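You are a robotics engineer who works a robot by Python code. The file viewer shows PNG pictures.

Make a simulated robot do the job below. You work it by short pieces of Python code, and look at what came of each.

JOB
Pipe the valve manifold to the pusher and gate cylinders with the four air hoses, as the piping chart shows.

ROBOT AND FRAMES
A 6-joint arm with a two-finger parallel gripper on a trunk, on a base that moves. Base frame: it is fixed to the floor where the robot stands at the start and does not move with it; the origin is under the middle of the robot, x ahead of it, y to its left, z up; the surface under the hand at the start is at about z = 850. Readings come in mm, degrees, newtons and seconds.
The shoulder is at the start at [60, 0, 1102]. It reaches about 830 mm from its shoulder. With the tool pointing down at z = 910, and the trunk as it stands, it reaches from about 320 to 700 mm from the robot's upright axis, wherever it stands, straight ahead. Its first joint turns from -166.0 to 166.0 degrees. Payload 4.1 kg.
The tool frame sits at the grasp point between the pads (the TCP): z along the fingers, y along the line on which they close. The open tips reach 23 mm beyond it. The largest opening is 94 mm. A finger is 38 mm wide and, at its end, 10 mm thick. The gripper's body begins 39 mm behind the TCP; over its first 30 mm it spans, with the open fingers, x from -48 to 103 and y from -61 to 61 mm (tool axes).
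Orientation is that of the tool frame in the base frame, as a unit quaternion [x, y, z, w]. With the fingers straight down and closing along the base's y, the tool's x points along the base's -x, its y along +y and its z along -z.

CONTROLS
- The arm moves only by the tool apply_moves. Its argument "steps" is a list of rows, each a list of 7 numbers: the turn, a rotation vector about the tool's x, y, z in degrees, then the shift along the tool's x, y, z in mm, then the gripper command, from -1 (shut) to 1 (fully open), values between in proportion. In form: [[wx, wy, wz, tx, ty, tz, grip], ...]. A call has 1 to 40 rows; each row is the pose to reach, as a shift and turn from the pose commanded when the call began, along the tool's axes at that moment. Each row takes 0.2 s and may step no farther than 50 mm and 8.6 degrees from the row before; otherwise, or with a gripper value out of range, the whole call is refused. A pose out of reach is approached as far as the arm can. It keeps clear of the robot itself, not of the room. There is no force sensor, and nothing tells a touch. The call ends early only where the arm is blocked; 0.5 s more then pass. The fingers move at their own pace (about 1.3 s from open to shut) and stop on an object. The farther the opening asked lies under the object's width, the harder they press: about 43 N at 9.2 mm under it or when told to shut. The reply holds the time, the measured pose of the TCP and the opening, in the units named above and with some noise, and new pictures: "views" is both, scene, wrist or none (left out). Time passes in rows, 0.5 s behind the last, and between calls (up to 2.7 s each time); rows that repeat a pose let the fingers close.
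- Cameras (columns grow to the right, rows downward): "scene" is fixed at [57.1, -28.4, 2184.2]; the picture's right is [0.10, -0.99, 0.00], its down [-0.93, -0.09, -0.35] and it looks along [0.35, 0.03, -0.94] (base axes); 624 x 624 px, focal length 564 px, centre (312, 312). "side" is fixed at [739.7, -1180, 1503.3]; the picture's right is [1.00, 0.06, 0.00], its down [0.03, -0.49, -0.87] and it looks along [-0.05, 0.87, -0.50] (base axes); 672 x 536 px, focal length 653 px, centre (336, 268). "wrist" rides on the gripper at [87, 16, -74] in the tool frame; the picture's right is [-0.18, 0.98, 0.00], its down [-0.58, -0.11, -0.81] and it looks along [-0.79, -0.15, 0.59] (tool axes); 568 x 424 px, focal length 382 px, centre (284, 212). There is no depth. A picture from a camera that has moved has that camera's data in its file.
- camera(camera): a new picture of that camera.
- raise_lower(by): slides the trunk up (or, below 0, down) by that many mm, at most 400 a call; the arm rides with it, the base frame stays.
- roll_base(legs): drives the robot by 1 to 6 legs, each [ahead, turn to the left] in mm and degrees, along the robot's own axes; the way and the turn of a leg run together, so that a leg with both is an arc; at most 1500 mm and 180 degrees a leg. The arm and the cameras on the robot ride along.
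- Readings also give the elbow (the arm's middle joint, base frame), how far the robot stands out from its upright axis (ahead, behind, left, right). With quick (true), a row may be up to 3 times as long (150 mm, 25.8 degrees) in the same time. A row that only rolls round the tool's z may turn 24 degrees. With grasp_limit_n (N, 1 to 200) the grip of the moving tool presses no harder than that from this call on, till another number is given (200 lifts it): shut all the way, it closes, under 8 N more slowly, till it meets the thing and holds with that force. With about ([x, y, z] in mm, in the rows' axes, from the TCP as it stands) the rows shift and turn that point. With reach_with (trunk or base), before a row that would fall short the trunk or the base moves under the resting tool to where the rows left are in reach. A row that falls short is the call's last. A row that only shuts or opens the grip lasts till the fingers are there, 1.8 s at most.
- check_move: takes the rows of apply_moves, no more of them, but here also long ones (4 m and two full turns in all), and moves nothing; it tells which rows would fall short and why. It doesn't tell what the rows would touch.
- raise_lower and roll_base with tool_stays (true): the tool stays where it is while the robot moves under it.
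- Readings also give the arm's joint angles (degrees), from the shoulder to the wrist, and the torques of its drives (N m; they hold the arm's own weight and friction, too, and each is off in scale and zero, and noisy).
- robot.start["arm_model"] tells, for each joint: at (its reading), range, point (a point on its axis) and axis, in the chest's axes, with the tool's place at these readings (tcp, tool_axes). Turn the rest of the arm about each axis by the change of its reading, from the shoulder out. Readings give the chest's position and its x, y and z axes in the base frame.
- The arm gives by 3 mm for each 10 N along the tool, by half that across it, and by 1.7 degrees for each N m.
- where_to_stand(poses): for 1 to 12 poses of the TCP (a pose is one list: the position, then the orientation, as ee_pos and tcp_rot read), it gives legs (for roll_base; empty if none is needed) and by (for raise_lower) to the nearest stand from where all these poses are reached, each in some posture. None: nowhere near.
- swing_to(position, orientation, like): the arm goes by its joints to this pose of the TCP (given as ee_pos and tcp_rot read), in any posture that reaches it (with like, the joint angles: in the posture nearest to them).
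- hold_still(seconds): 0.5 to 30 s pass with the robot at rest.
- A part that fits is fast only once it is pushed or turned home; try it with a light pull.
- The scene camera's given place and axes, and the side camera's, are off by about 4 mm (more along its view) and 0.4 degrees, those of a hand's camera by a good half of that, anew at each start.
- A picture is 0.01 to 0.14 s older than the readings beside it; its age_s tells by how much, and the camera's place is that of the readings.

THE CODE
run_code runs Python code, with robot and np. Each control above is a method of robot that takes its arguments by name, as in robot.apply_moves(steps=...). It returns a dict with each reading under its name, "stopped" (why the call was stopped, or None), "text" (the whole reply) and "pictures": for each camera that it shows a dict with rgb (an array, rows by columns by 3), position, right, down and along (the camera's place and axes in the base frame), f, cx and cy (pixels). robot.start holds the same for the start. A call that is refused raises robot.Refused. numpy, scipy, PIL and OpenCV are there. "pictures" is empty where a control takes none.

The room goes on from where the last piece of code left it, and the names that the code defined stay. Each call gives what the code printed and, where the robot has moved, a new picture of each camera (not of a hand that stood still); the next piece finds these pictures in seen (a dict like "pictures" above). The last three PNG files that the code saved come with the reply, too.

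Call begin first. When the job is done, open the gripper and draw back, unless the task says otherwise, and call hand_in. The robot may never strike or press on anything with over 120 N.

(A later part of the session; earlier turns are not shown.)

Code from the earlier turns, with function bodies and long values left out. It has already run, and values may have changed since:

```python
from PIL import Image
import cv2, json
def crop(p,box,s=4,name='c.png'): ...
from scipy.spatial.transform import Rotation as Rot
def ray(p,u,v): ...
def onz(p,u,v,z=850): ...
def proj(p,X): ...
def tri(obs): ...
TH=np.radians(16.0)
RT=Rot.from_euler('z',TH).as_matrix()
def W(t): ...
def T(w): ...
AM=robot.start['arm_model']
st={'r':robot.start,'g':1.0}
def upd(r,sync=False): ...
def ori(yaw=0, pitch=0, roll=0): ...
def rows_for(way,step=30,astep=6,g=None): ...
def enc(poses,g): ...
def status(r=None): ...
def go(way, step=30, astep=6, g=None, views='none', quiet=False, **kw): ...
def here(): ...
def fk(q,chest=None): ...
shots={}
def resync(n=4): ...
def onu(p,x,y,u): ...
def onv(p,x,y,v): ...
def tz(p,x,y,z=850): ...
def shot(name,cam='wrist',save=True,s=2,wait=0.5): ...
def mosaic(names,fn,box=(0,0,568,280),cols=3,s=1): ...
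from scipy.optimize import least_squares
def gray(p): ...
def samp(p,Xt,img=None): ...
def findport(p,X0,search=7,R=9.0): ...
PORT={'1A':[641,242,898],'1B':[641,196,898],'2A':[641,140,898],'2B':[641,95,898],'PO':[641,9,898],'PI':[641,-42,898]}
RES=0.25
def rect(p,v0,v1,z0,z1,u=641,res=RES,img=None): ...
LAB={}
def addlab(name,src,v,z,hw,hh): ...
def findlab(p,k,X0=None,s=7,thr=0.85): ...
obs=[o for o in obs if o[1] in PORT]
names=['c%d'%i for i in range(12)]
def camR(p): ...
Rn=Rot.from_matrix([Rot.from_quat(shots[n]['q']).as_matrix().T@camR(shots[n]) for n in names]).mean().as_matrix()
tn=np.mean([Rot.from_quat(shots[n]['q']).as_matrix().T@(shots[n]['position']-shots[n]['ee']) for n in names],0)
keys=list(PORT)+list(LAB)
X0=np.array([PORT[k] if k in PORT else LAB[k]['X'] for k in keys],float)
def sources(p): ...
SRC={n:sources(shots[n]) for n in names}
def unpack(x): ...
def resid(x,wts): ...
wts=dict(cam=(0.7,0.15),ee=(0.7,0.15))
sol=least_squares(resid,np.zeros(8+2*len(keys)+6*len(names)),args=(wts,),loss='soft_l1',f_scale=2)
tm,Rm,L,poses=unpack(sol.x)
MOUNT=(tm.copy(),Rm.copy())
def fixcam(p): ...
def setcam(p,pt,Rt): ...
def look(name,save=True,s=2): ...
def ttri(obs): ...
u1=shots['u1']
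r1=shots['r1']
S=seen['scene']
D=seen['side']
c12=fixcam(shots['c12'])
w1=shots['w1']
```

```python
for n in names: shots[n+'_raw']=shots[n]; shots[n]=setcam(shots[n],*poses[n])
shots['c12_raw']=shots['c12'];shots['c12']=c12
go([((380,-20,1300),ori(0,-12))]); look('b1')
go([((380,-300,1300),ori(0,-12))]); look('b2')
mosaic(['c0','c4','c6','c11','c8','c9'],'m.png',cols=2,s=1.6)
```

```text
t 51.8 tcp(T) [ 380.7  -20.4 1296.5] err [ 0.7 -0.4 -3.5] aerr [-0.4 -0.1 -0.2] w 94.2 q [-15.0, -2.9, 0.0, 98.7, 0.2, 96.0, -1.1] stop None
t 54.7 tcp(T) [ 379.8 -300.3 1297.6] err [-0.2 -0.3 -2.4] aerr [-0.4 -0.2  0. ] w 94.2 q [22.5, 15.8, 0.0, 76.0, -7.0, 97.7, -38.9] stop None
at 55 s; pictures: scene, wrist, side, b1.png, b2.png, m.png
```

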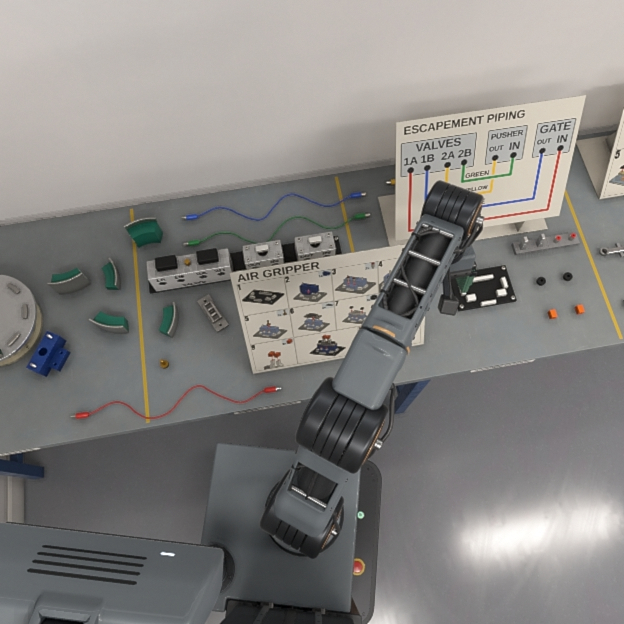

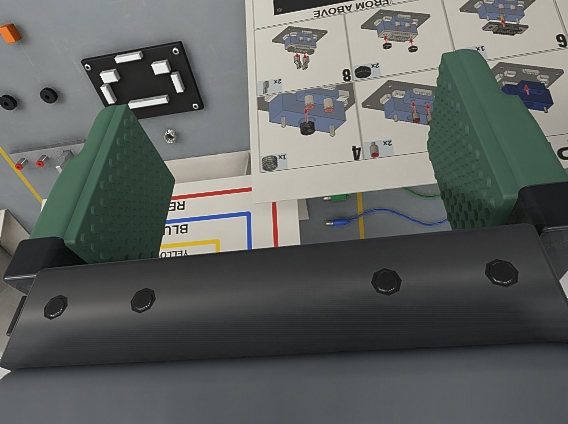

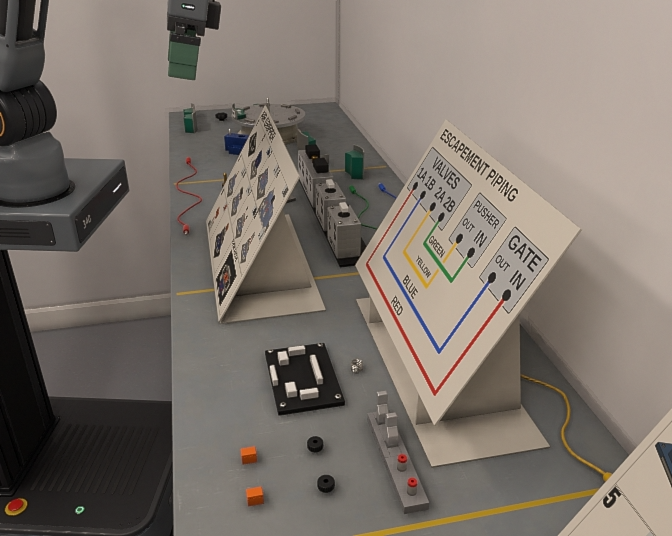

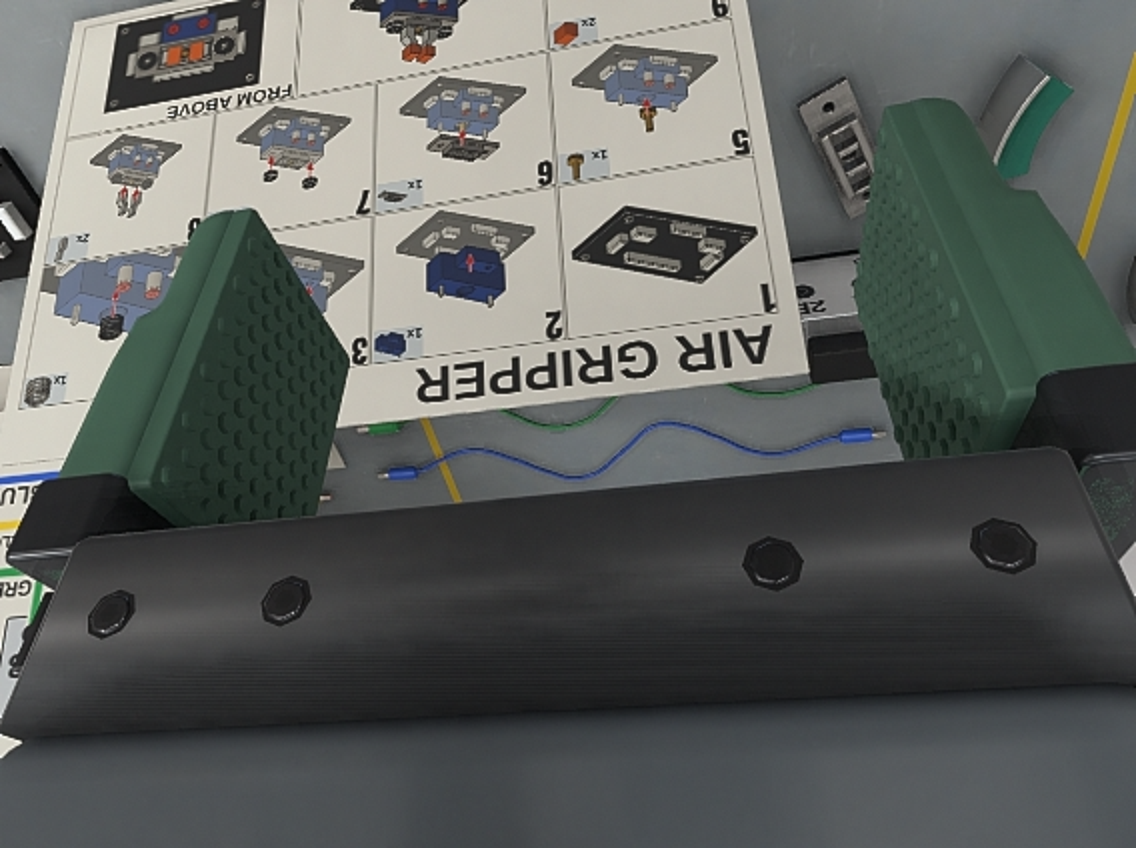

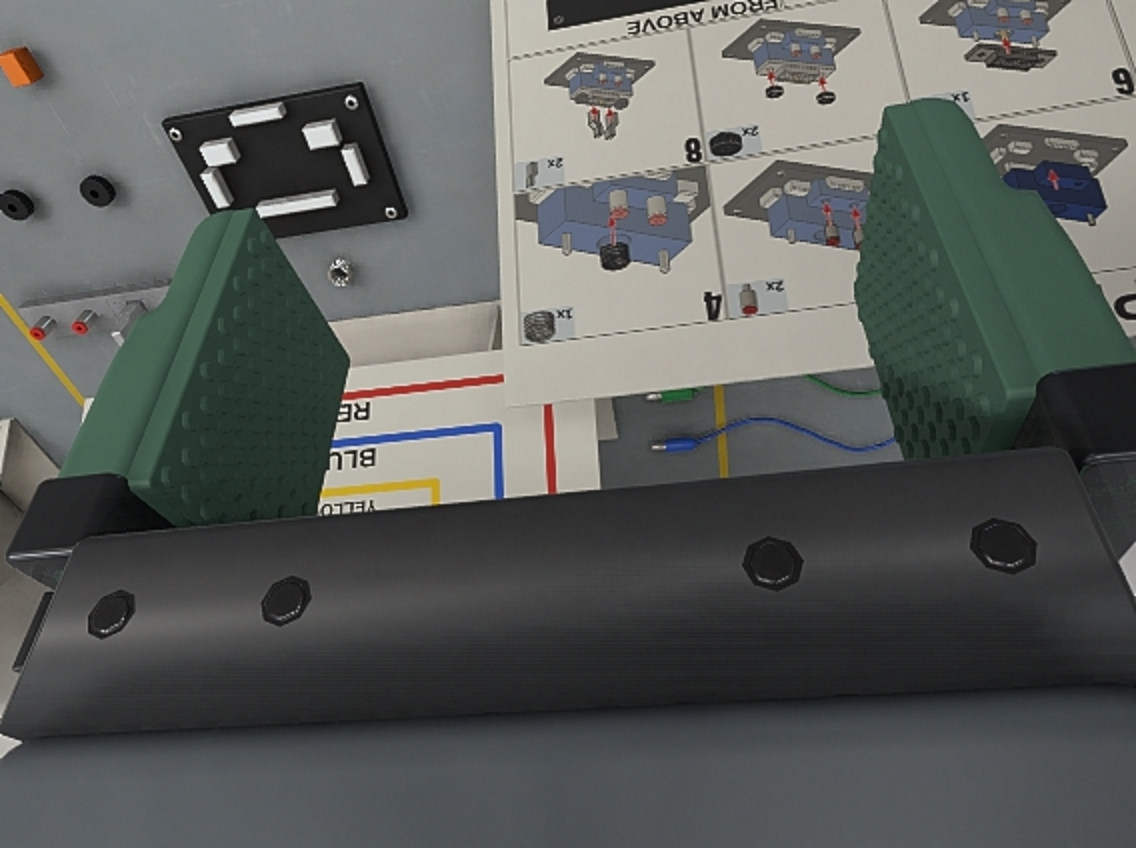

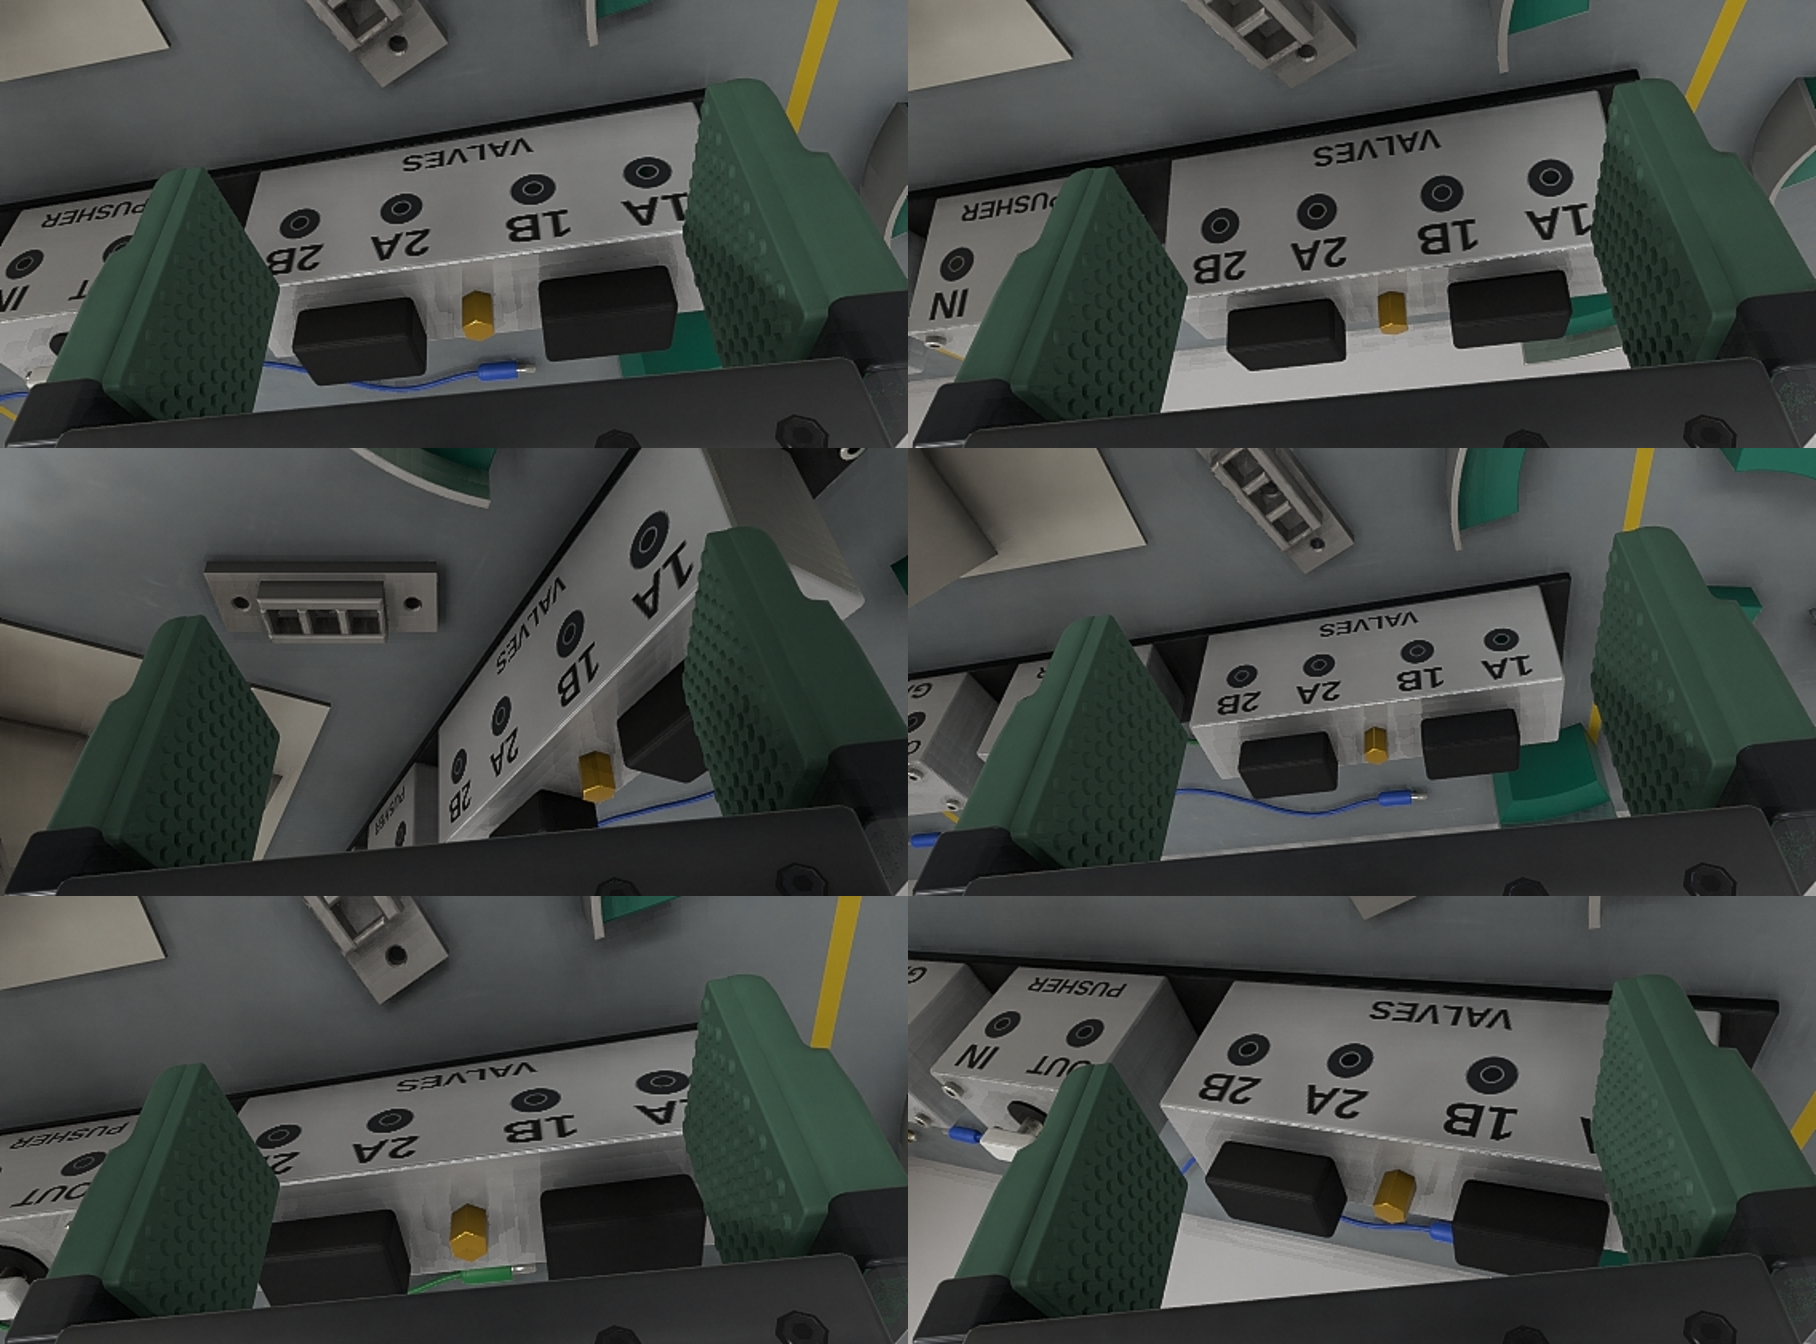

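```python
def mo(i,x,y):
    n=['c0','c4','c6','c11','c8','c9'][i]; return (shots[n],(x-908*(i%2))/1.6,(y-448*(i//2))/1.6)
b1=shots['b1'];b2=shots['b2'];w2=shots['w2'];w3=shots['w3']
print('foot corner',ttri([mo(0,170,47),mo(1,1071,57),mo(2,329,707),mo(3,1145,544),mo(4,166,957)]))
print('rib corner',ttri([mo(3,997,552),(w2,461/2,209/2)]))
print('gray hole',ttri([mo(0,398,44),mo(1,1307,52),mo(2,412,603),mo(3,1317,544),mo(4,396,955)]))
print('green far top',ttri([mo(0,593,45),mo(1,1503,72),mo(2,488,503),mo(3,1458,549),mo(4,599,938)]))
print('rail corner',ttri([mo(3,1570,576),mo(5,1778,1002),mo(1,1638,72)]))
print('coil',ttri([mo(0,546,326),mo(1,1453,318),mo(3,1426,756),mo(4,546,1248)]),ttri([mo(0,540,281),mo(1,1448,286),mo(3,1421,721),mo(4,542,1195)]))
print('brass top',ttri([mo(0,479,329),mo(1,1394,328),mo(2,598,790),mo(3,1377,757),mo(4,469,1246)]))
print('board TL',ttri([(b1,815/2,383/2),(w1,521/2,389/2)]),'TR',ttri([(b2,507/2,407/2),(D,299,177)]))
print('board 4',ttri([(b1,715/2,8/2),(b2,1125/2,82/2)]),'8', ttri([(b1,195/2,230/2),(b2,693/2,150/2)]),'7',ttri([(b1,366/2,203/2),(w1,107/2,188/2)]))
print('rod',ttri([(w2,660/2,403/2),(w3,787/2,100/2)]))
print('rib apex',ttri([(w3,425/2,403/2),(w3,425/2,403/2+.001),(w2,357/2,510/2)]),onv(w3,425/2,403/2,-25),tz(w3,605/2,210/2,852),tz(w3,631/2,251/2,852))
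print('blue L',ttri([mo(0,498,371),mo(3,1394,799),(b1,856/2,436/2)]),'blue R',ttri([(b1,402/2,473/2),(b2,680/2,445/2)]))
print('green L',tz(*mo(4,487,1276),856),'R',tz(b2,678/2,395/2,856))
```

```text
foot corner (array([581.6,  52.1, 850.6]), [[-0.9, -0.4], [0.5, -0.0], [0.4, 0.0], [0.6, -0.0], [-0.9, -0.3]])
rib corner (array([572.7, -33.8, 846.3]), [[0.0, -0.6], [0.3, 0.4]])
gray hole (array([595.5, 144.9, 855.6]), [[-0.1, -0.2], [-0.2, -0.2], [0.1, 0.5], [0.2, -0.3], [0.4, 0.2]])
green far top (array([595.2, 217.7, 882.3]), [[-0.0, -0.4], [0.3, -0.9], [0.4, 1.1], [0.3, 0.3], [-0.2, -0.2]])
rail corner (array([645.2, 281.6, 849. ]), [[-0.3, -1.0], [0.3, 1.7], [-0.3, 0.0]])
coil (array([677.6, 189.7, 942.1]), [[-0.8, 0.4], [-0.3, 0.6], [0.0, -1.3], [1.3, 0.9]]) (array([659.9, 189.6, 933.5]), [[-0.4, 1.1], [0.2, -0.4], [0.3, -0.0], [-0.3, -0.7]])
brass top (array([668. , 163.7, 946.9]), [[-0.1, 0.3], [0.0, -0.3], [0.7, 1.2], [-0.1, -0.9], [0.3, -0.2]])
board TL (array([ 541.2,   54.7, 1115.4]), [[-0.3, -3.3], [0.4, 3.7]]) TR (array([ 542.8, -368. , 1111.1]), [[0.2, 0.8], [-0.4, 0.3]])
board 4 (array([492.2,  28.7, 864.1]), [[-8.6, 38.1], [19.1, -39.6]]) 8 (array([ 476.3, -264.4, 1002.7]), [[0.0, 0.0], [-0.0, -0.0]]) 7 (array([ 492.7, -178.3,  962.3]), [[-0.1, -0.9], [0.3, 1.1]])
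rod (array([670.8, -23.1, 948.9]), [[0.4, -0.6], [-0.3, 0.9]])
rib apex (array([ 525.7,    2.8, 1046. ]), [[-2.6, -18.5], [-2.6, -18.5], [-2.4, 38.1]]) [ 517.2  -25.  1052.5] [ 575.  -274.3  852. ] [ 587.3 -353.7  852. ]
blue L (array([836.2, 152.8, 858.2]), [[-0.5, 0.4], [0.5, -0.4], [-0.0, 0.0]]) blue R (array([ 825.4, -289.6,  856. ]), [[0.0, 0.5], [-0.1, -0.6]])
green L [766.2 155.  856. ] R [ 763.9 -286.1  856. ]
at 55 s; pictures: none, as the robot has not moved
```

```python
def chest_now(): return (np.array(st['r']['chest position']),np.array(st['r']['chest axes']).T)
ACT=[0,1,3,4,5,6];LIM=np.array(AM['range'])
def ik(pw,R,q0,chest=None):
    q=np.array(q0,float)
    for it in range(30):
        tcp,Rt,pts,Rs=fk(q,chest)
        e=np.r_[pw-tcp,200*Rot.from_matrix(R@Rt.T).as_rotvec()]
        if np.abs(e).max()<0.05: break
        J=np.array([np.r_[np.cross(Rs[i]@np.array(AM['axis'][i]),tcp-pts[i]),200*Rs[i]@np.array(AM['axis'][i])] for i in ACT]).T
        dq=np.degrees(J.T@np.linalg.solve(J@J.T+4*np.eye(6),e)); dq*=min(1,15/np.abs(dq).max())
        q[ACT]+=dq; q=np.clip(q,LIM[:,0],LIM[:,1])
    return q,np.abs(e).max()
def quad(a,b,c,step=7):
    a,b,c=map(lambda x:np.array(x,float),(a,b,c))
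    n=int(np.linalg.norm(b-a)/step)+2;m=int(np.linalg.norm(c-a)/step)+2
    s,t=np.meshgrid(np.linspace(0,1,n),np.linspace(0,1,m));return a+s.reshape(-1,1)*(b-a)+t.reshape(-1,1)*(c-a)
def trg(a,b,c,step=7):
    a,b,c=map(lambda x:np.array(x,float),(a,b,c))
    n=int(max(np.linalg.norm(b-a),np.linalg.norm(c-a))/step)+2
    return np.array([a+(b-a)*i/n+(c-a)*j/n for i in range(n+1) for j in range(n+1-i)])
def box(u0,u1,v0,v1,z1,z0=850,step=5):
    return np.vstack([quad((u0,v0,z1),(u1,v0,z1),(u0,v1,z1),step)]+[quad((u,v0,z0),(u,v1,z0),(u,v0,z1),step) for u in(u0,u1)]+[quad((u0,v,z0),(u1,v,z0),(u0,v,z1),step) for v in(v0,v1)])
BOARD0=np.vstack([quad((390,-368,852),(390,53,852),(543,-368,1114))]+[trg((392,v,852),(575,v,852),(515,v,1058)) for v in(-31,-285)])
OBS=dict(board=BOARD0.copy(),
 chart=np.vstack([quad((640,-775,935),(640,-350,935),(795,-775,1192))]+[np.vstack([quad((655,v,850),(812,v,850),(655,v,950)),trg((655,v,950),(812,v,950),(770,v,1130))]) for v in(-435,-695)]),
 board5=quad((715,-960,850),(715,-1380,850),(870,-960,1115)),
 rail=np.vstack([box(642,694,66,264,932),box(642,694,-65,27,932),box(642,694,-200,-108,932),box(655,682,85,140,945,932),box(655,682,188,243,945,932),box(662,674,157,170,948,932),box(662,676,-30,-8,958,932),box(662,676,-165,-143,958,932)]),
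 wall=quad((912,-1200,850),(912,700,850),(912,-1200,1600),15),
 greenF=box(513,596,216,262,888),brass=box(440,460,250,270,892),gray=box(508,612,95,165,868),greenB=box(755,815,235,320,915),
 others=np.vstack([box(500,760,335,560,895,step=12),box(420,540,470,600,915,step=12),box(450,760,560,900,940,step=15)]))
def sd_caps(Pn,a,b,r):
    t=np.clip((Pn-a)@(b-a)/max((b-a)@(b-a),1e-9),0,1);return np.linalg.norm(Pn-a-t[:,None]*(b-a),axis=1)-r
def sd_box(Pl,lo,hi):
    d=np.maximum(np.array(lo)-Pl,Pl-np.array(hi));return np.linalg.norm(np.maximum(d,0),axis=1)+np.minimum(d.max(1),0)
def clear(q,chest=None,w=94,skip=()):
    tcp,Rt,pts,Rs=fk(q,chest);tcp=T(tcp);pts=T(pts);Rt=RT.T@Rt;out=[]
    for n,Pn in OBS.items():
        if n in skip: continue
        Pl=(Pn-tcp)@Rt;h=w/2
        d=dict(upper=sd_caps(Pn,pts[1],pts[3],62),elbow=sd_caps(Pn,pts[3],pts[4],58),fore=sd_caps(Pn,pts[4],pts[5],44),wrist=sd_caps(Pn,pts[5],tcp-Rt[:,2]*120,46),
          body=sd_box(Pl,(-48,-max(50,h+14),-110),(48,max(50,h+14),-39)),cam=sd_box(Pl,(70,-6,-125),(128,38,-52)),brk=sd_box(Pl,(40,-10,-130),(110,30,-100)),
          fing=np.minimum(sd_box(Pl,(-19,h,-39),(19,h+13,23)),sd_box(Pl,(-19,-h-13,-39),(19,-h,23))))
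        k=min(d,key=lambda k:d[k].min());out.append((round(float(d[k].min())),n,k))
    return sorted(out)
def check(way,w=None,chest=None,q0=None,skip=(),start=None,n=3):
    w=st['r']['grip_width'] if w is None else w
    q=np.array(st['r']['joint angles'] if q0 is None else q0,float);Rl=st['R'];ww=[]
    for p,R in way:
        Rl=Rl if R is None else R; ww.append((W(p),Rl))
    sv=(st['p'],st['R'])
    if start is not None: st['p'],st['R']=W(start[0]),start[1]
    poses=rows_for(ww,25,8); st['p'],st['R']=sv
    worst={};bad=0;dq=0
    for p,R in poses:
        qn,e=ik(p,R,q,chest);dq=max(dq,np.abs(qn-q).max());q=qn;bad=max(bad,e)
        for d,nn,k in clear(q,chest,w,skip):
            if nn not in worst or d<worst[nn][0]: worst[nn]=(d,nn,k,T(p).round().tolist())
    print('ik err',round(bad,1),'dq',round(dq),'q',q.round(),sorted(worst.values())[:n]);return min(v[0] for v in worst.values()),bad
sl=np.array([0.5,0,0.866]);edge=np.array([541.5,-158,1112])
way=[((520,-200,1280),ori(-45,0,-15)),(edge+sl*60,ori(-90,0,-30))]
check(way)
```

```text
ik err 5.6 dq 10 q [ -3.  56.   0.  36.  -7. 115.  75.] [(53, 'board', 'fing', [572.0, -158.0, 1164.0]), (161, 'rail', 'fing', [572.0, -158.0, 1164.0]), (182, 'chart', 'body', [572.0, -158.0, 1164.0])]
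at 55 s; pictures: none, as the robot has not moved
```

```python
def base():
    c,R=chest_now();return T(c),np.degrees(np.arctan2(R[1,0],R[0,0])-TH)
def wrap(a): return (a+180)%360-180
def roll(legs,**kw):
    c0,R0_=chest_now()
    r=robot.roll_base(legs=[[float(a),float(b)] for a,b in legs],**kw);upd(r)
    c1,R1=chest_now();st['p']=c1+R1@R0_.T@(st['p']-c0);st['R']=R1@R0_.T@st['R']
    print('base',base(),r['stopped']);status(r)
    if np.linalg.norm(st['p']-r['ee_pos'])>5: upd(r,True)
    return r
def drive(u,v,h=0,back=False):
    b,h0=base();d=np.array([u,v])-b[:2];a=np.degrees(np.arctan2(d[1],d[0]));L=np.linalg.norm(d)
    if back: a+=180;L=-L
    return roll([[0,wrap(a-h0)],[L,0],[0,wrap(h-a)]])
print(base())
go([((370,-110,1330),ori(-16,0))])
drive(100,-55,0)
print(st['r']['text'])
```

```text
(array([   0.5,    0.3, 1153.7]), np.float64(-16.0))
t 57.0 tcp(T) [ 370.  -109.3 1329.1] err [ 0.   0.7 -0.9] aerr [-0.2 -0.2 -0.1] w 94.2 q [0.7, -8.7, 0.0, 98.5, 0.2, 90.0, -0.8] stop None
base (array([  98.6,  -55.8, 1154. ]), np.float64(0.5702814785241118)) None
t 60.6 tcp(T) [ 485.8  -55.2 1328.5] err [ 1.6  0.9 -1.8] aerr [-0.2 -0.  -0.1] w 94.2 q [0.7, -8.5, 0.0, 98.4, 0.3, 90.1, -0.7] stop None
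time_s: 60.6
ee_pos: [482.2, 80.8, 1328.5]
tcp_rot: [-0.145, 0.989, 0.002, 0.0]
grip_width: 94.2
joint angles: [0.7, -8.5, 0.0, 98.4, 0.3, 90.1, -0.7]
joint torques: [0.36, -9.5, 0.61, -5.24, 0.0, 0.15, 0.07]
elbow: [159.0, -11.1, 1467.6]
trunk travel left (down, up): [-585.0, 5.0]
robot x, y, heading: [110.9, -26.4, 16.7]
stands out: [434.0, 257.0, 276.0, 268.0]
chest position: [110.2, -26.5, 1154.0]
chest axes: [[0.9585, 0.2852, 0.0001], [-0.2852, 0.9585, -0.0001], [-0.0001, 0.0001, 1.0]]
at 61 s; pictures: scene, wrist, side
```

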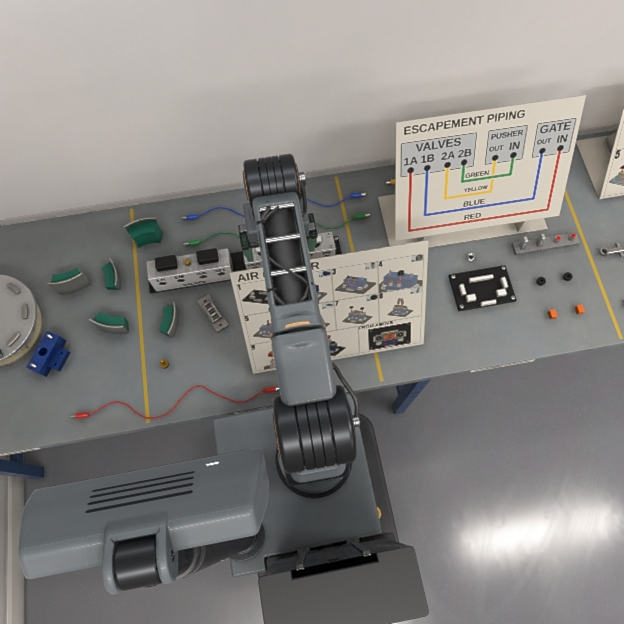

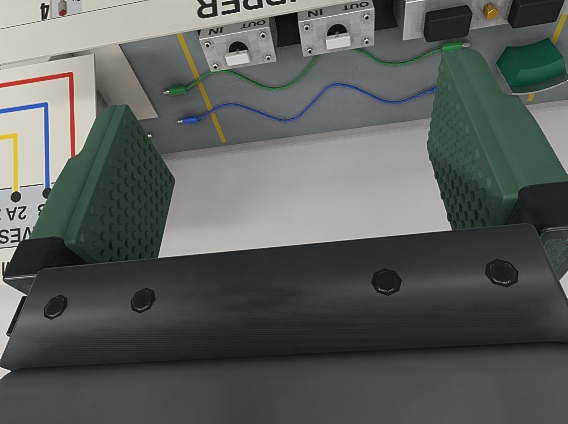

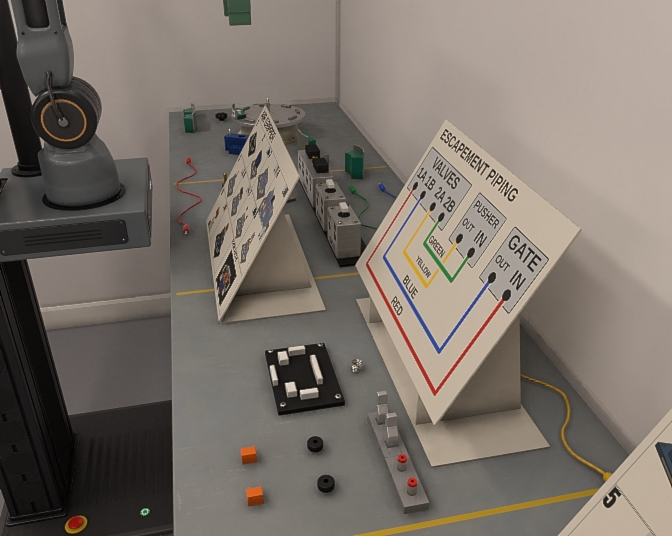

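```python
way=[((520,-130,1280),ori(-45,0,-15)),(edge+sl*50,ori(-90,0,-30))]
c=check(way)
if c[0]>15 and c[1]<1:
    go(way); p=look('e1')
    im=Image.open('e1.png')
    from PIL import ImageDraw
    def overlay(p,lines,fn,s=2,box=None):
        im=Image.fromarray(p['rgb']).resize((int(p['rgb'].shape[1]*s),int(p['rgb'].shape[0]*s)),Image.BICUBIC);d=ImageDraw.Draw(im)
        for l in lines:
            uv=proj(p,W(np.array(l,float).reshape(-1,3)))*s
            if len(uv)==1: x,y=uv[0]; d.line([x-6,y,x+6,y],fill=(255,0,255));d.line([x,y-6,x,y+6],fill=(255,0,255))
            else: d.line([tuple(a) for a in uv],fill=(255,0,255))
        if box: im=im.crop([int(b*s) for b in box])
        im.save(fn)
    overlay(p,[[(541.5,-158,1112),(541.5,-368,1112),(390,-368,852)]],'e1.png')
```

```text
ik err 0.0 dq 7 q [12. 29.  0. 84. -6. 96. 79.] [(49, 'board', 'fing', [559.0, -153.0, 1176.0]), (157, 'rail', 'fing', [567.0, -158.0, 1155.0]), (185, 'chart', 'body', [567.0, -158.0, 1155.0])]
t 64.3 tcp(T) [ 567.6 -155.8 1153.6] err [ 1.1  2.2 -1.7] aerr [-0.   0.3  0. ] w 94.2 q [12.2, 29.4, 0.0, 84.5, -5.5, 95.7, 79.4] stop None
at 65 s; pictures: scene, wrist, side, e1.png
```

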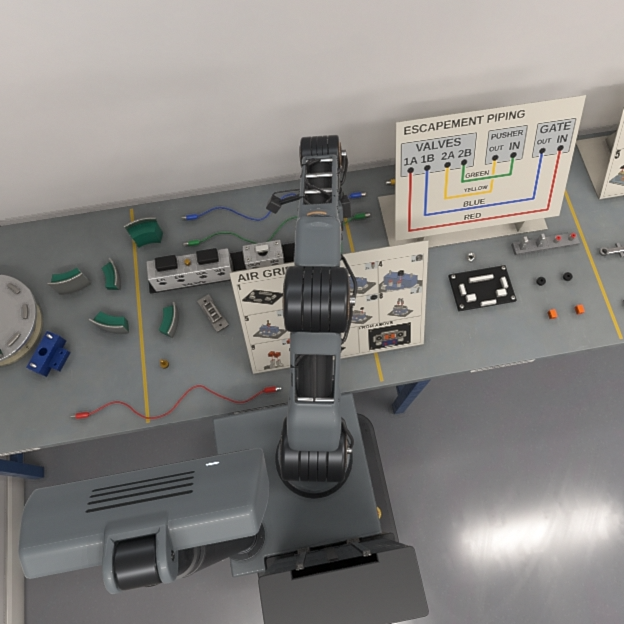

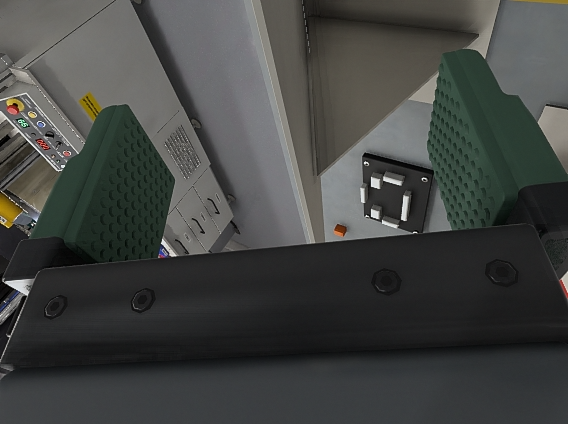

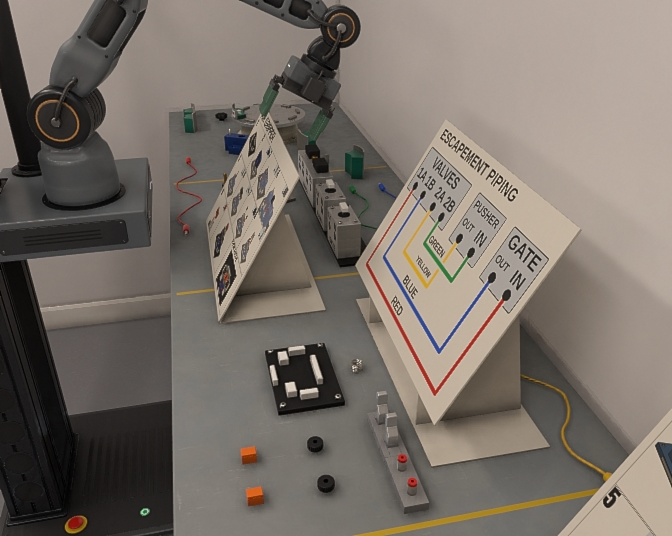

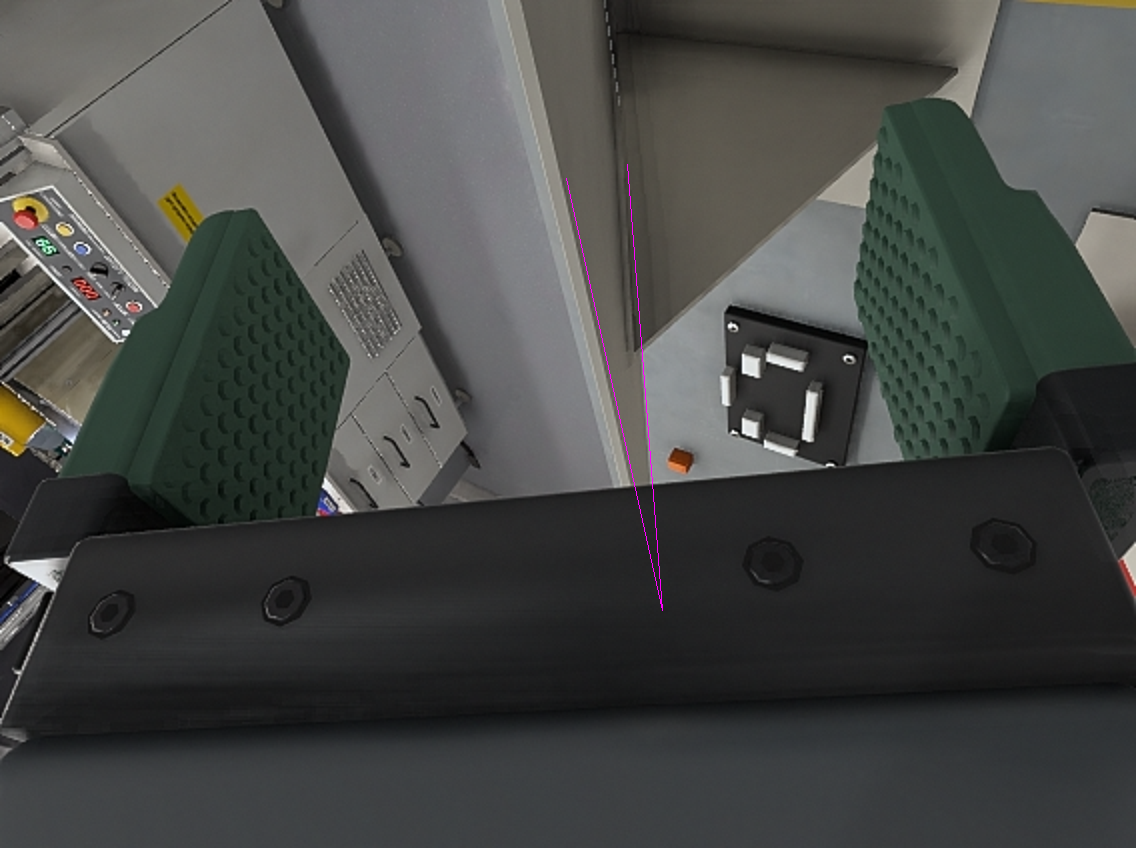

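```python
Rb=ori(-90,0,-30);yb=T(Rb[:,1]);print(yb)
off=T(p['tool'][0]-st['p']);print('off',off)
edge2=edge-2.2*yb
go([(edge2-sl*8-off,Rb)],step=15)
p=look('e2');print(T(p['tool'][0]-st['p']))
pt,Rt=p['tool']
def toolpts(p,l): return T(p['tool'][0]+np.array(l,float)@p['tool'][1].T)
overlay(p,[[edge2+(0,40,0),edge2+(0,-200,0)],toolpts(p,[(40,0,-8),(-100,0,-8)])],'e2.png',4,(200,0,400,260))
```

```text
[ 0.9  0.  -0.5]
off [ 1.   0.9 -2.9]
t 65.9 tcp(T) [ 535.8 -156.3 1106.2] err [ 1.2  2.6 -2.8] aerr [-0.   0.3  0. ] w 94.2 q [12.9, 27.3, 0.0, 96.2, -5.9, 85.9, 79.5] stop None
[ 1.   1.6 -2.7]
at 66 s; pictures: scene, wrist, side, e2.png
```

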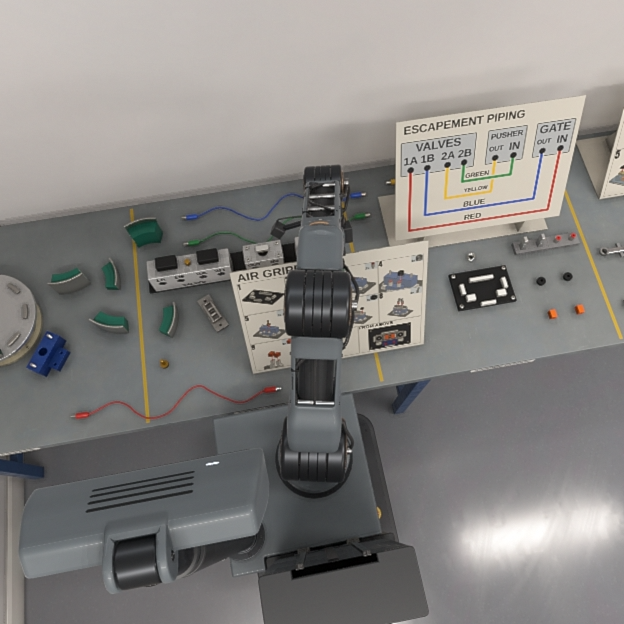

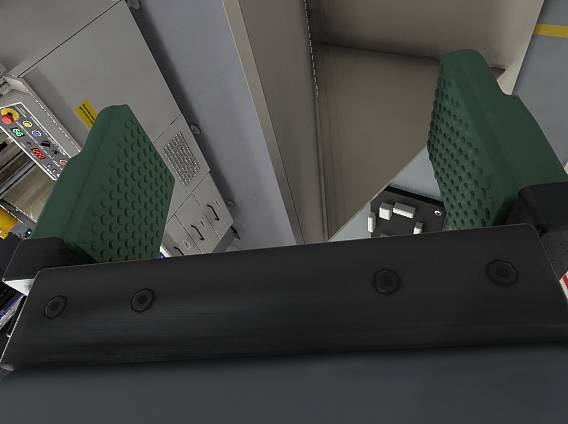

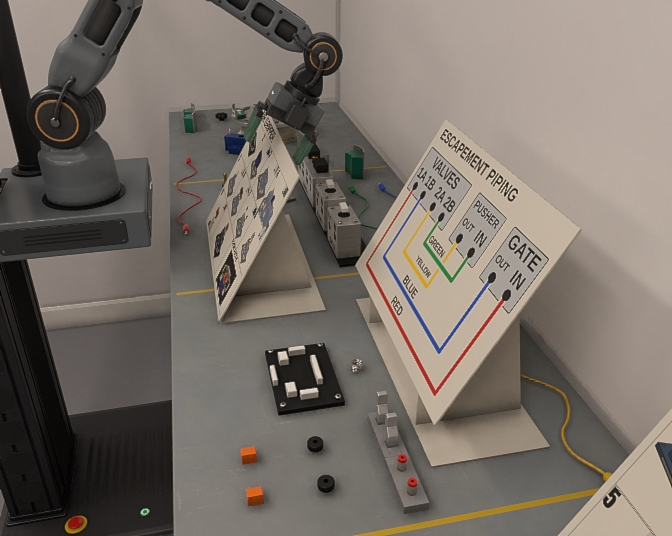

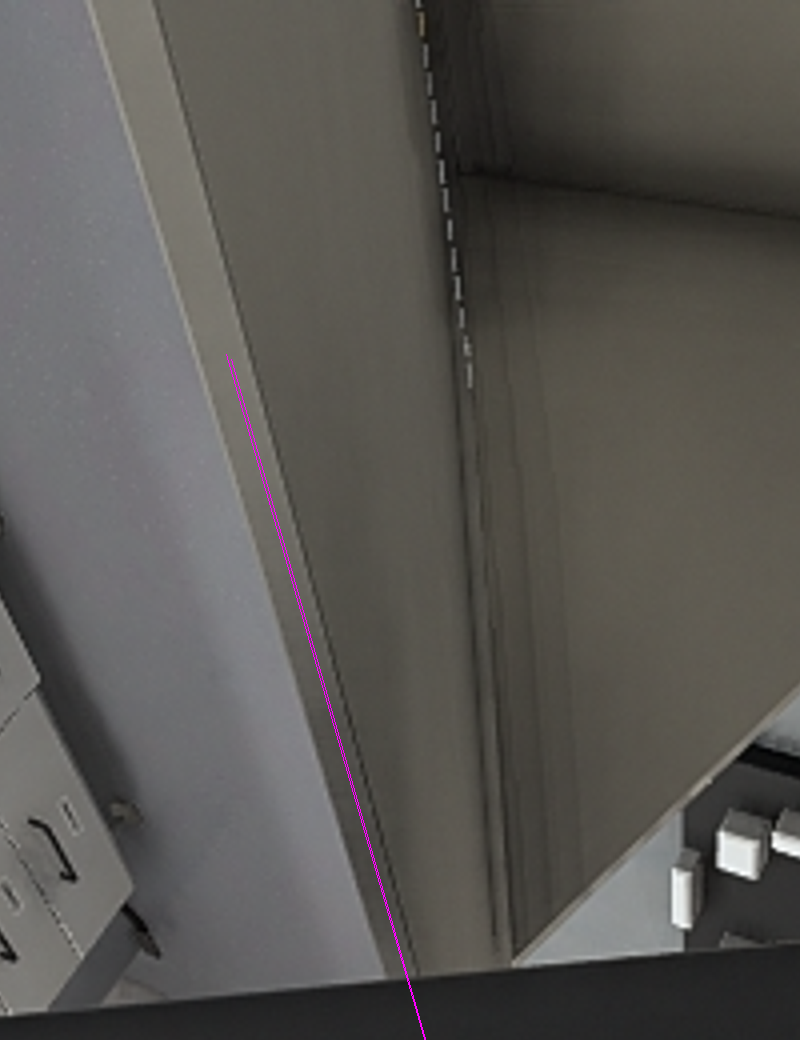

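```python
def grip(g,n=1,**kw):
    st['g']=g
    r=robot.apply_moves(steps=[[0,0,0,0,0,0,float(g)]]*n,views='none',**kw);upd(r);status(r);return r
def gw(w): return w/94.2*2-1
t0=st['r']['joint torques']
grip(gw(14));grip(-1,2)
print(t0,st['r']['joint torques'])
pa=look('e3',save=False);sa=shot('s3','side',save=False,wait=0)
h=here()
go([(h+(-3,0,3),None)],step=1.5);print(st['r']['joint torques'])
pb=look('e4',save=False);sb=shot('s4','side',save=False,wait=0)
print(T(pb['tool'][0]-pa['tool'][0]))
mosaic(['e3','e4'],'m.png',cols=2,s=1.5)
d=np.abs(gray(sa)-gray(sb));Image.fromarray(np.clip(d*5,0,255).astype(np.uint8)).crop((150,50,400,350)).resize((750,900)).save('a.png')
```

```text
t 68.0 tcp(T) [ 535.9 -156.5 1106.2] err [ 1.3  2.5 -2.8] aerr [-0.   0.3  0. ] w 14.3 q [13.0, 27.3, 0.0, 96.2, -5.9, 85.9, 79.5] stop None
t 69.0 tcp(T) [ 536.1 -156.4 1106. ] err [ 1.6  2.5 -3. ] aerr [-0.   0.3  0. ] w 2.7 q [12.9, 27.4, 0.0, 96.2, -5.9, 85.9, 79.6] stop None
[0.01, -20.31, 0.6, -4.51, -0.1, 0.92, 0.07] [0.15, -20.54, 0.53, -4.17, -0.13, 1.03, 0.03]
t 70.4 tcp(T) [ 532.3 -156.9 1109.8] err [ 0.7  2.1 -2.2] aerr [-0.4  0.3 -0.1] w 2.7 q [13.1, 26.3, 0.0, 97.0, -5.9, 85.7, 79.4] stop None
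[1.0, -21.61, 0.47, -4.34, -0.26, 1.31, 0.0]
[-3.5 -0.8  3.7]
at 71 s; pictures: scene, wrist, side, m.png, a.png
```

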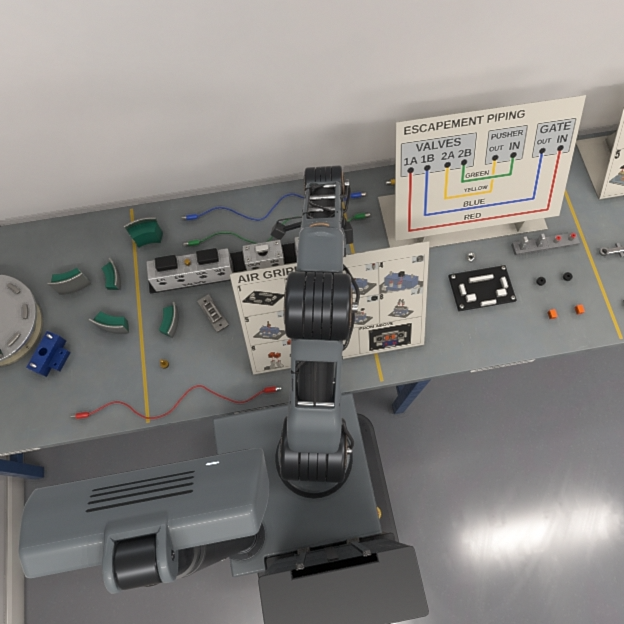

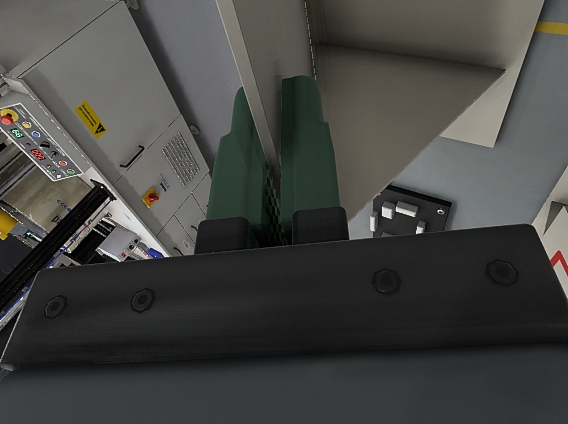

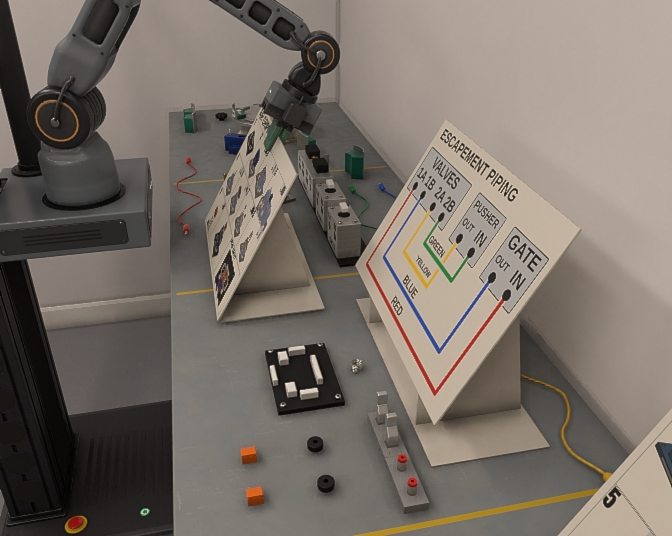

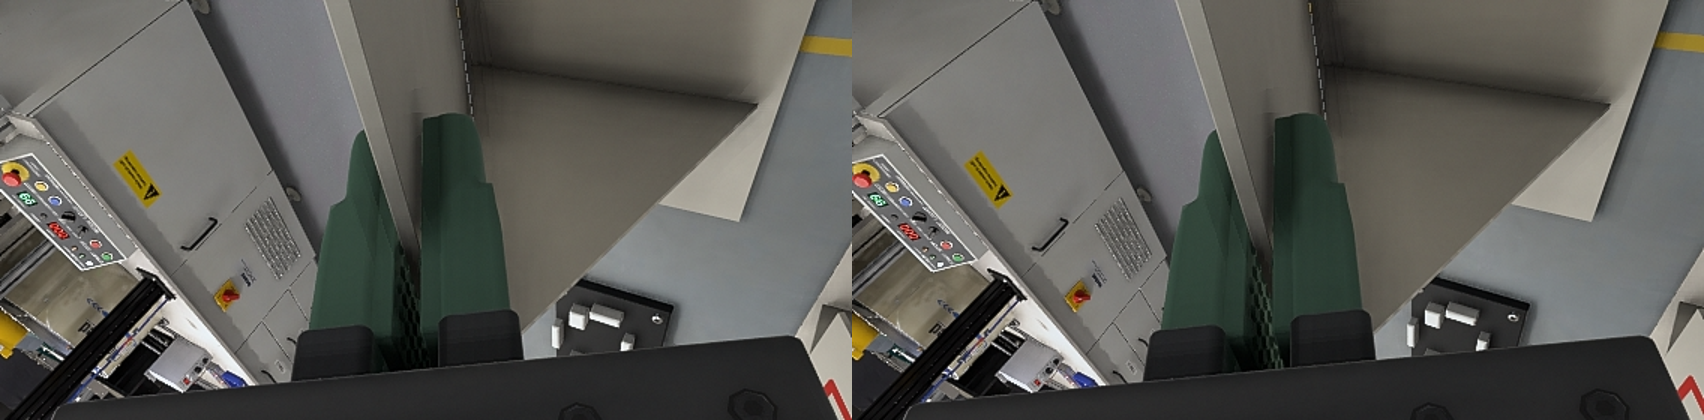

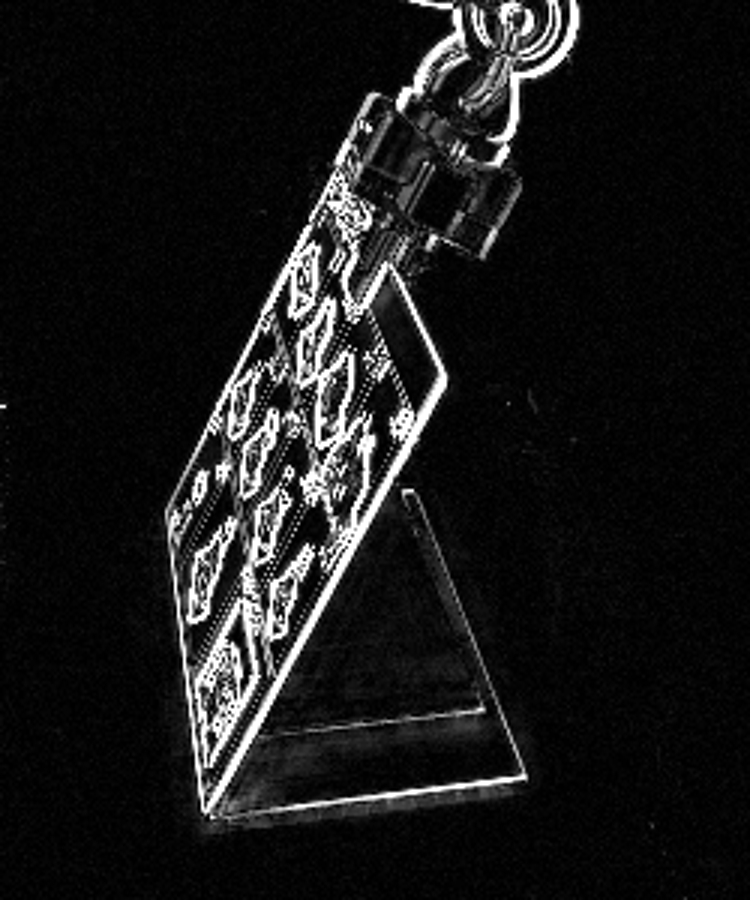

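```python
go([(h+(0,0,0.5),None)],step=1.5)
grip(gw(50))
go([(h+sl*70,None),((500,-100,1300),ori(-45,0,-15)),((470,-55,1330),ori(0,0))])
roll([[-90,0]])
drive(60,220,0)
print(check([((400,380,1150),ori(90,0)),((360,420,1000),ori(90,-15))]))
```

```text
t 71.9 tcp(T) [ 534.8 -156.3 1106.7] err [ 0.3  2.7 -2.8] aerr [-0.3  0.3 -0. ] w 2.7 q [13.0, 27.0, 0.0, 96.5, -5.9, 85.7, 79.5] stop None
t 73.0 tcp(T) [ 535.5 -156.6 1108.2] err [ 0.9  2.4 -1.3] aerr [-0.3  0.3 -0.2] w 49.4 q [13.0, 27.1, 0.0, 96.2, -5.8, 86.0, 79.4] stop None
t 77.3 tcp(T) [ 471.3  -51.4 1329.3] err [ 1.3  3.6 -0.7] aerr [-0.1 -0.  -0.1] w 49.4 q [0.2, -11.1, 0.0, 100.9, 0.2, 90.2, 0.3] stop None
base (array([  11.8,  -55.3, 1155.4]), np.float64(0.5702814785241118)) None
t 78.6 tcp(T) [ 383.5  -54.5 1330.3] err [ 0.6 -0.3 -1.4] aerr [-0.1  0.   0.1] w 49.4 q [0.2, -11.1, 0.0, 100.9, 0.2, 90.2, 0.4] stop None
base (array([  60.7,  215.4, 1154.6]), np.float64(-0.002662277834559593)) None
t 87.3 tcp(T) [ 434.   215.4 1328.4] err [ 2.   2.6 -2.2] aerr [-0.2 -0.1  0.1] w 49.4 q [0.2, -11.0, 0.0, 100.8, 0.2, 90.2, 0.4] stop None
ik err 0.0 dq 5 q [-46.  19.   0. 129. -15.  44. -32.] [(73, 'others', 'fing', [360.0, 420.0, 1000.0]), (161, 'brass', 'fing', [360.0, 420.0, 1000.0]), (200, 'greenF', 'fing', [360.0, 420.0, 1000.0])]
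(73, np.float64(0.0015761442516577517))
at 87 s; pictures: scene, wrist, side
```

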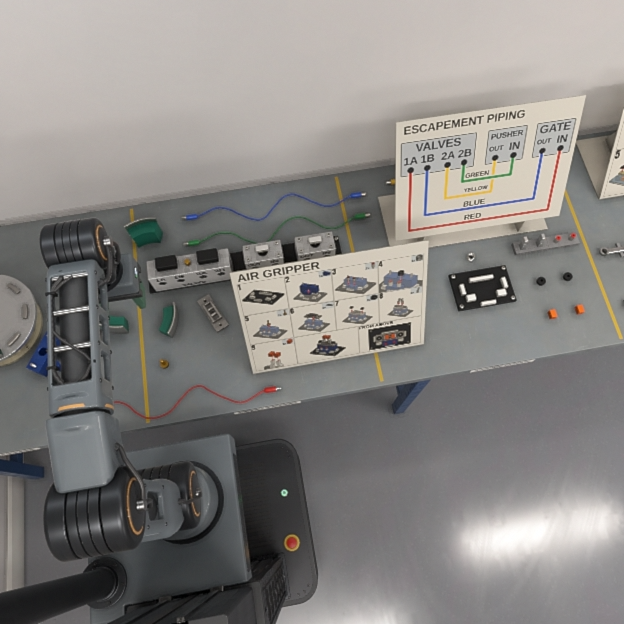

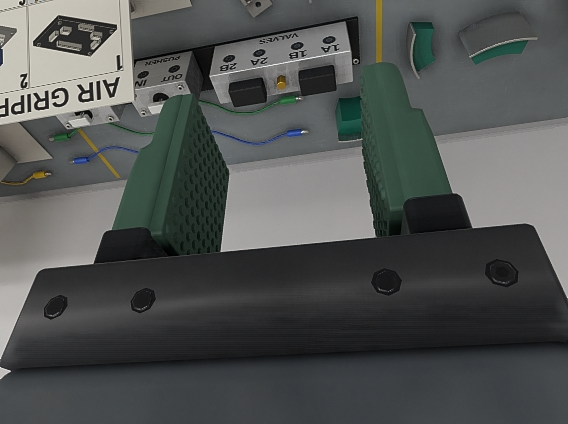

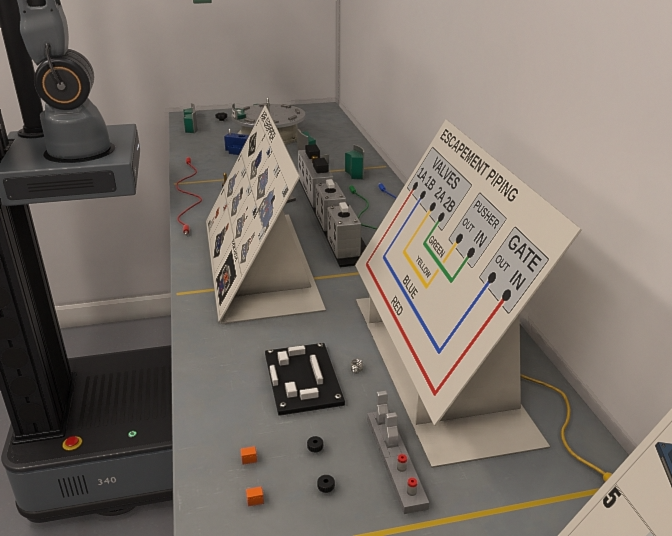

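```python
S=seen['scene'];D=seen['side']
print('platform FR',ttri([(S,233,435),(D,136,126)]),ttri([(S,249,578),(D,3,170)]))
go([((400,380,1150),ori(90,0)),((355,420,960),ori(90,-20))]);look('r2')
go([((355,445,905),ori(90,0))]);look('r3')
```

```text
platform FR (array([ 248.9,   83.1, 1072.1]), [[-2.8, -9.7], [-9.0, 2.5]]) (array([-24.9,  95.3, 995.9]), [[-1.4, -3.5], [-3.5, 0.4]])
t 92.4 tcp(T) [356.8 421.9 960.2] err [1.8 1.9 0.2] aerr [-0.  -0.1  0.2] w 49.4 q [-48.4, 27.8, 0.0, 126.4, -19.4, 42.6, -25.1] stop None
t 94.0 tcp(T) [357.5 449.  904.2] err [ 2.5  4.  -0.8] aerr [ 0.  -0.3  0.2] w 49.4 q [-44.3, 33.4, 0.0, 130.3, 0.7, 15.9, -46.2] stop None
at 95 s; pictures: scene, wrist, side, r2.png, r3.png
```

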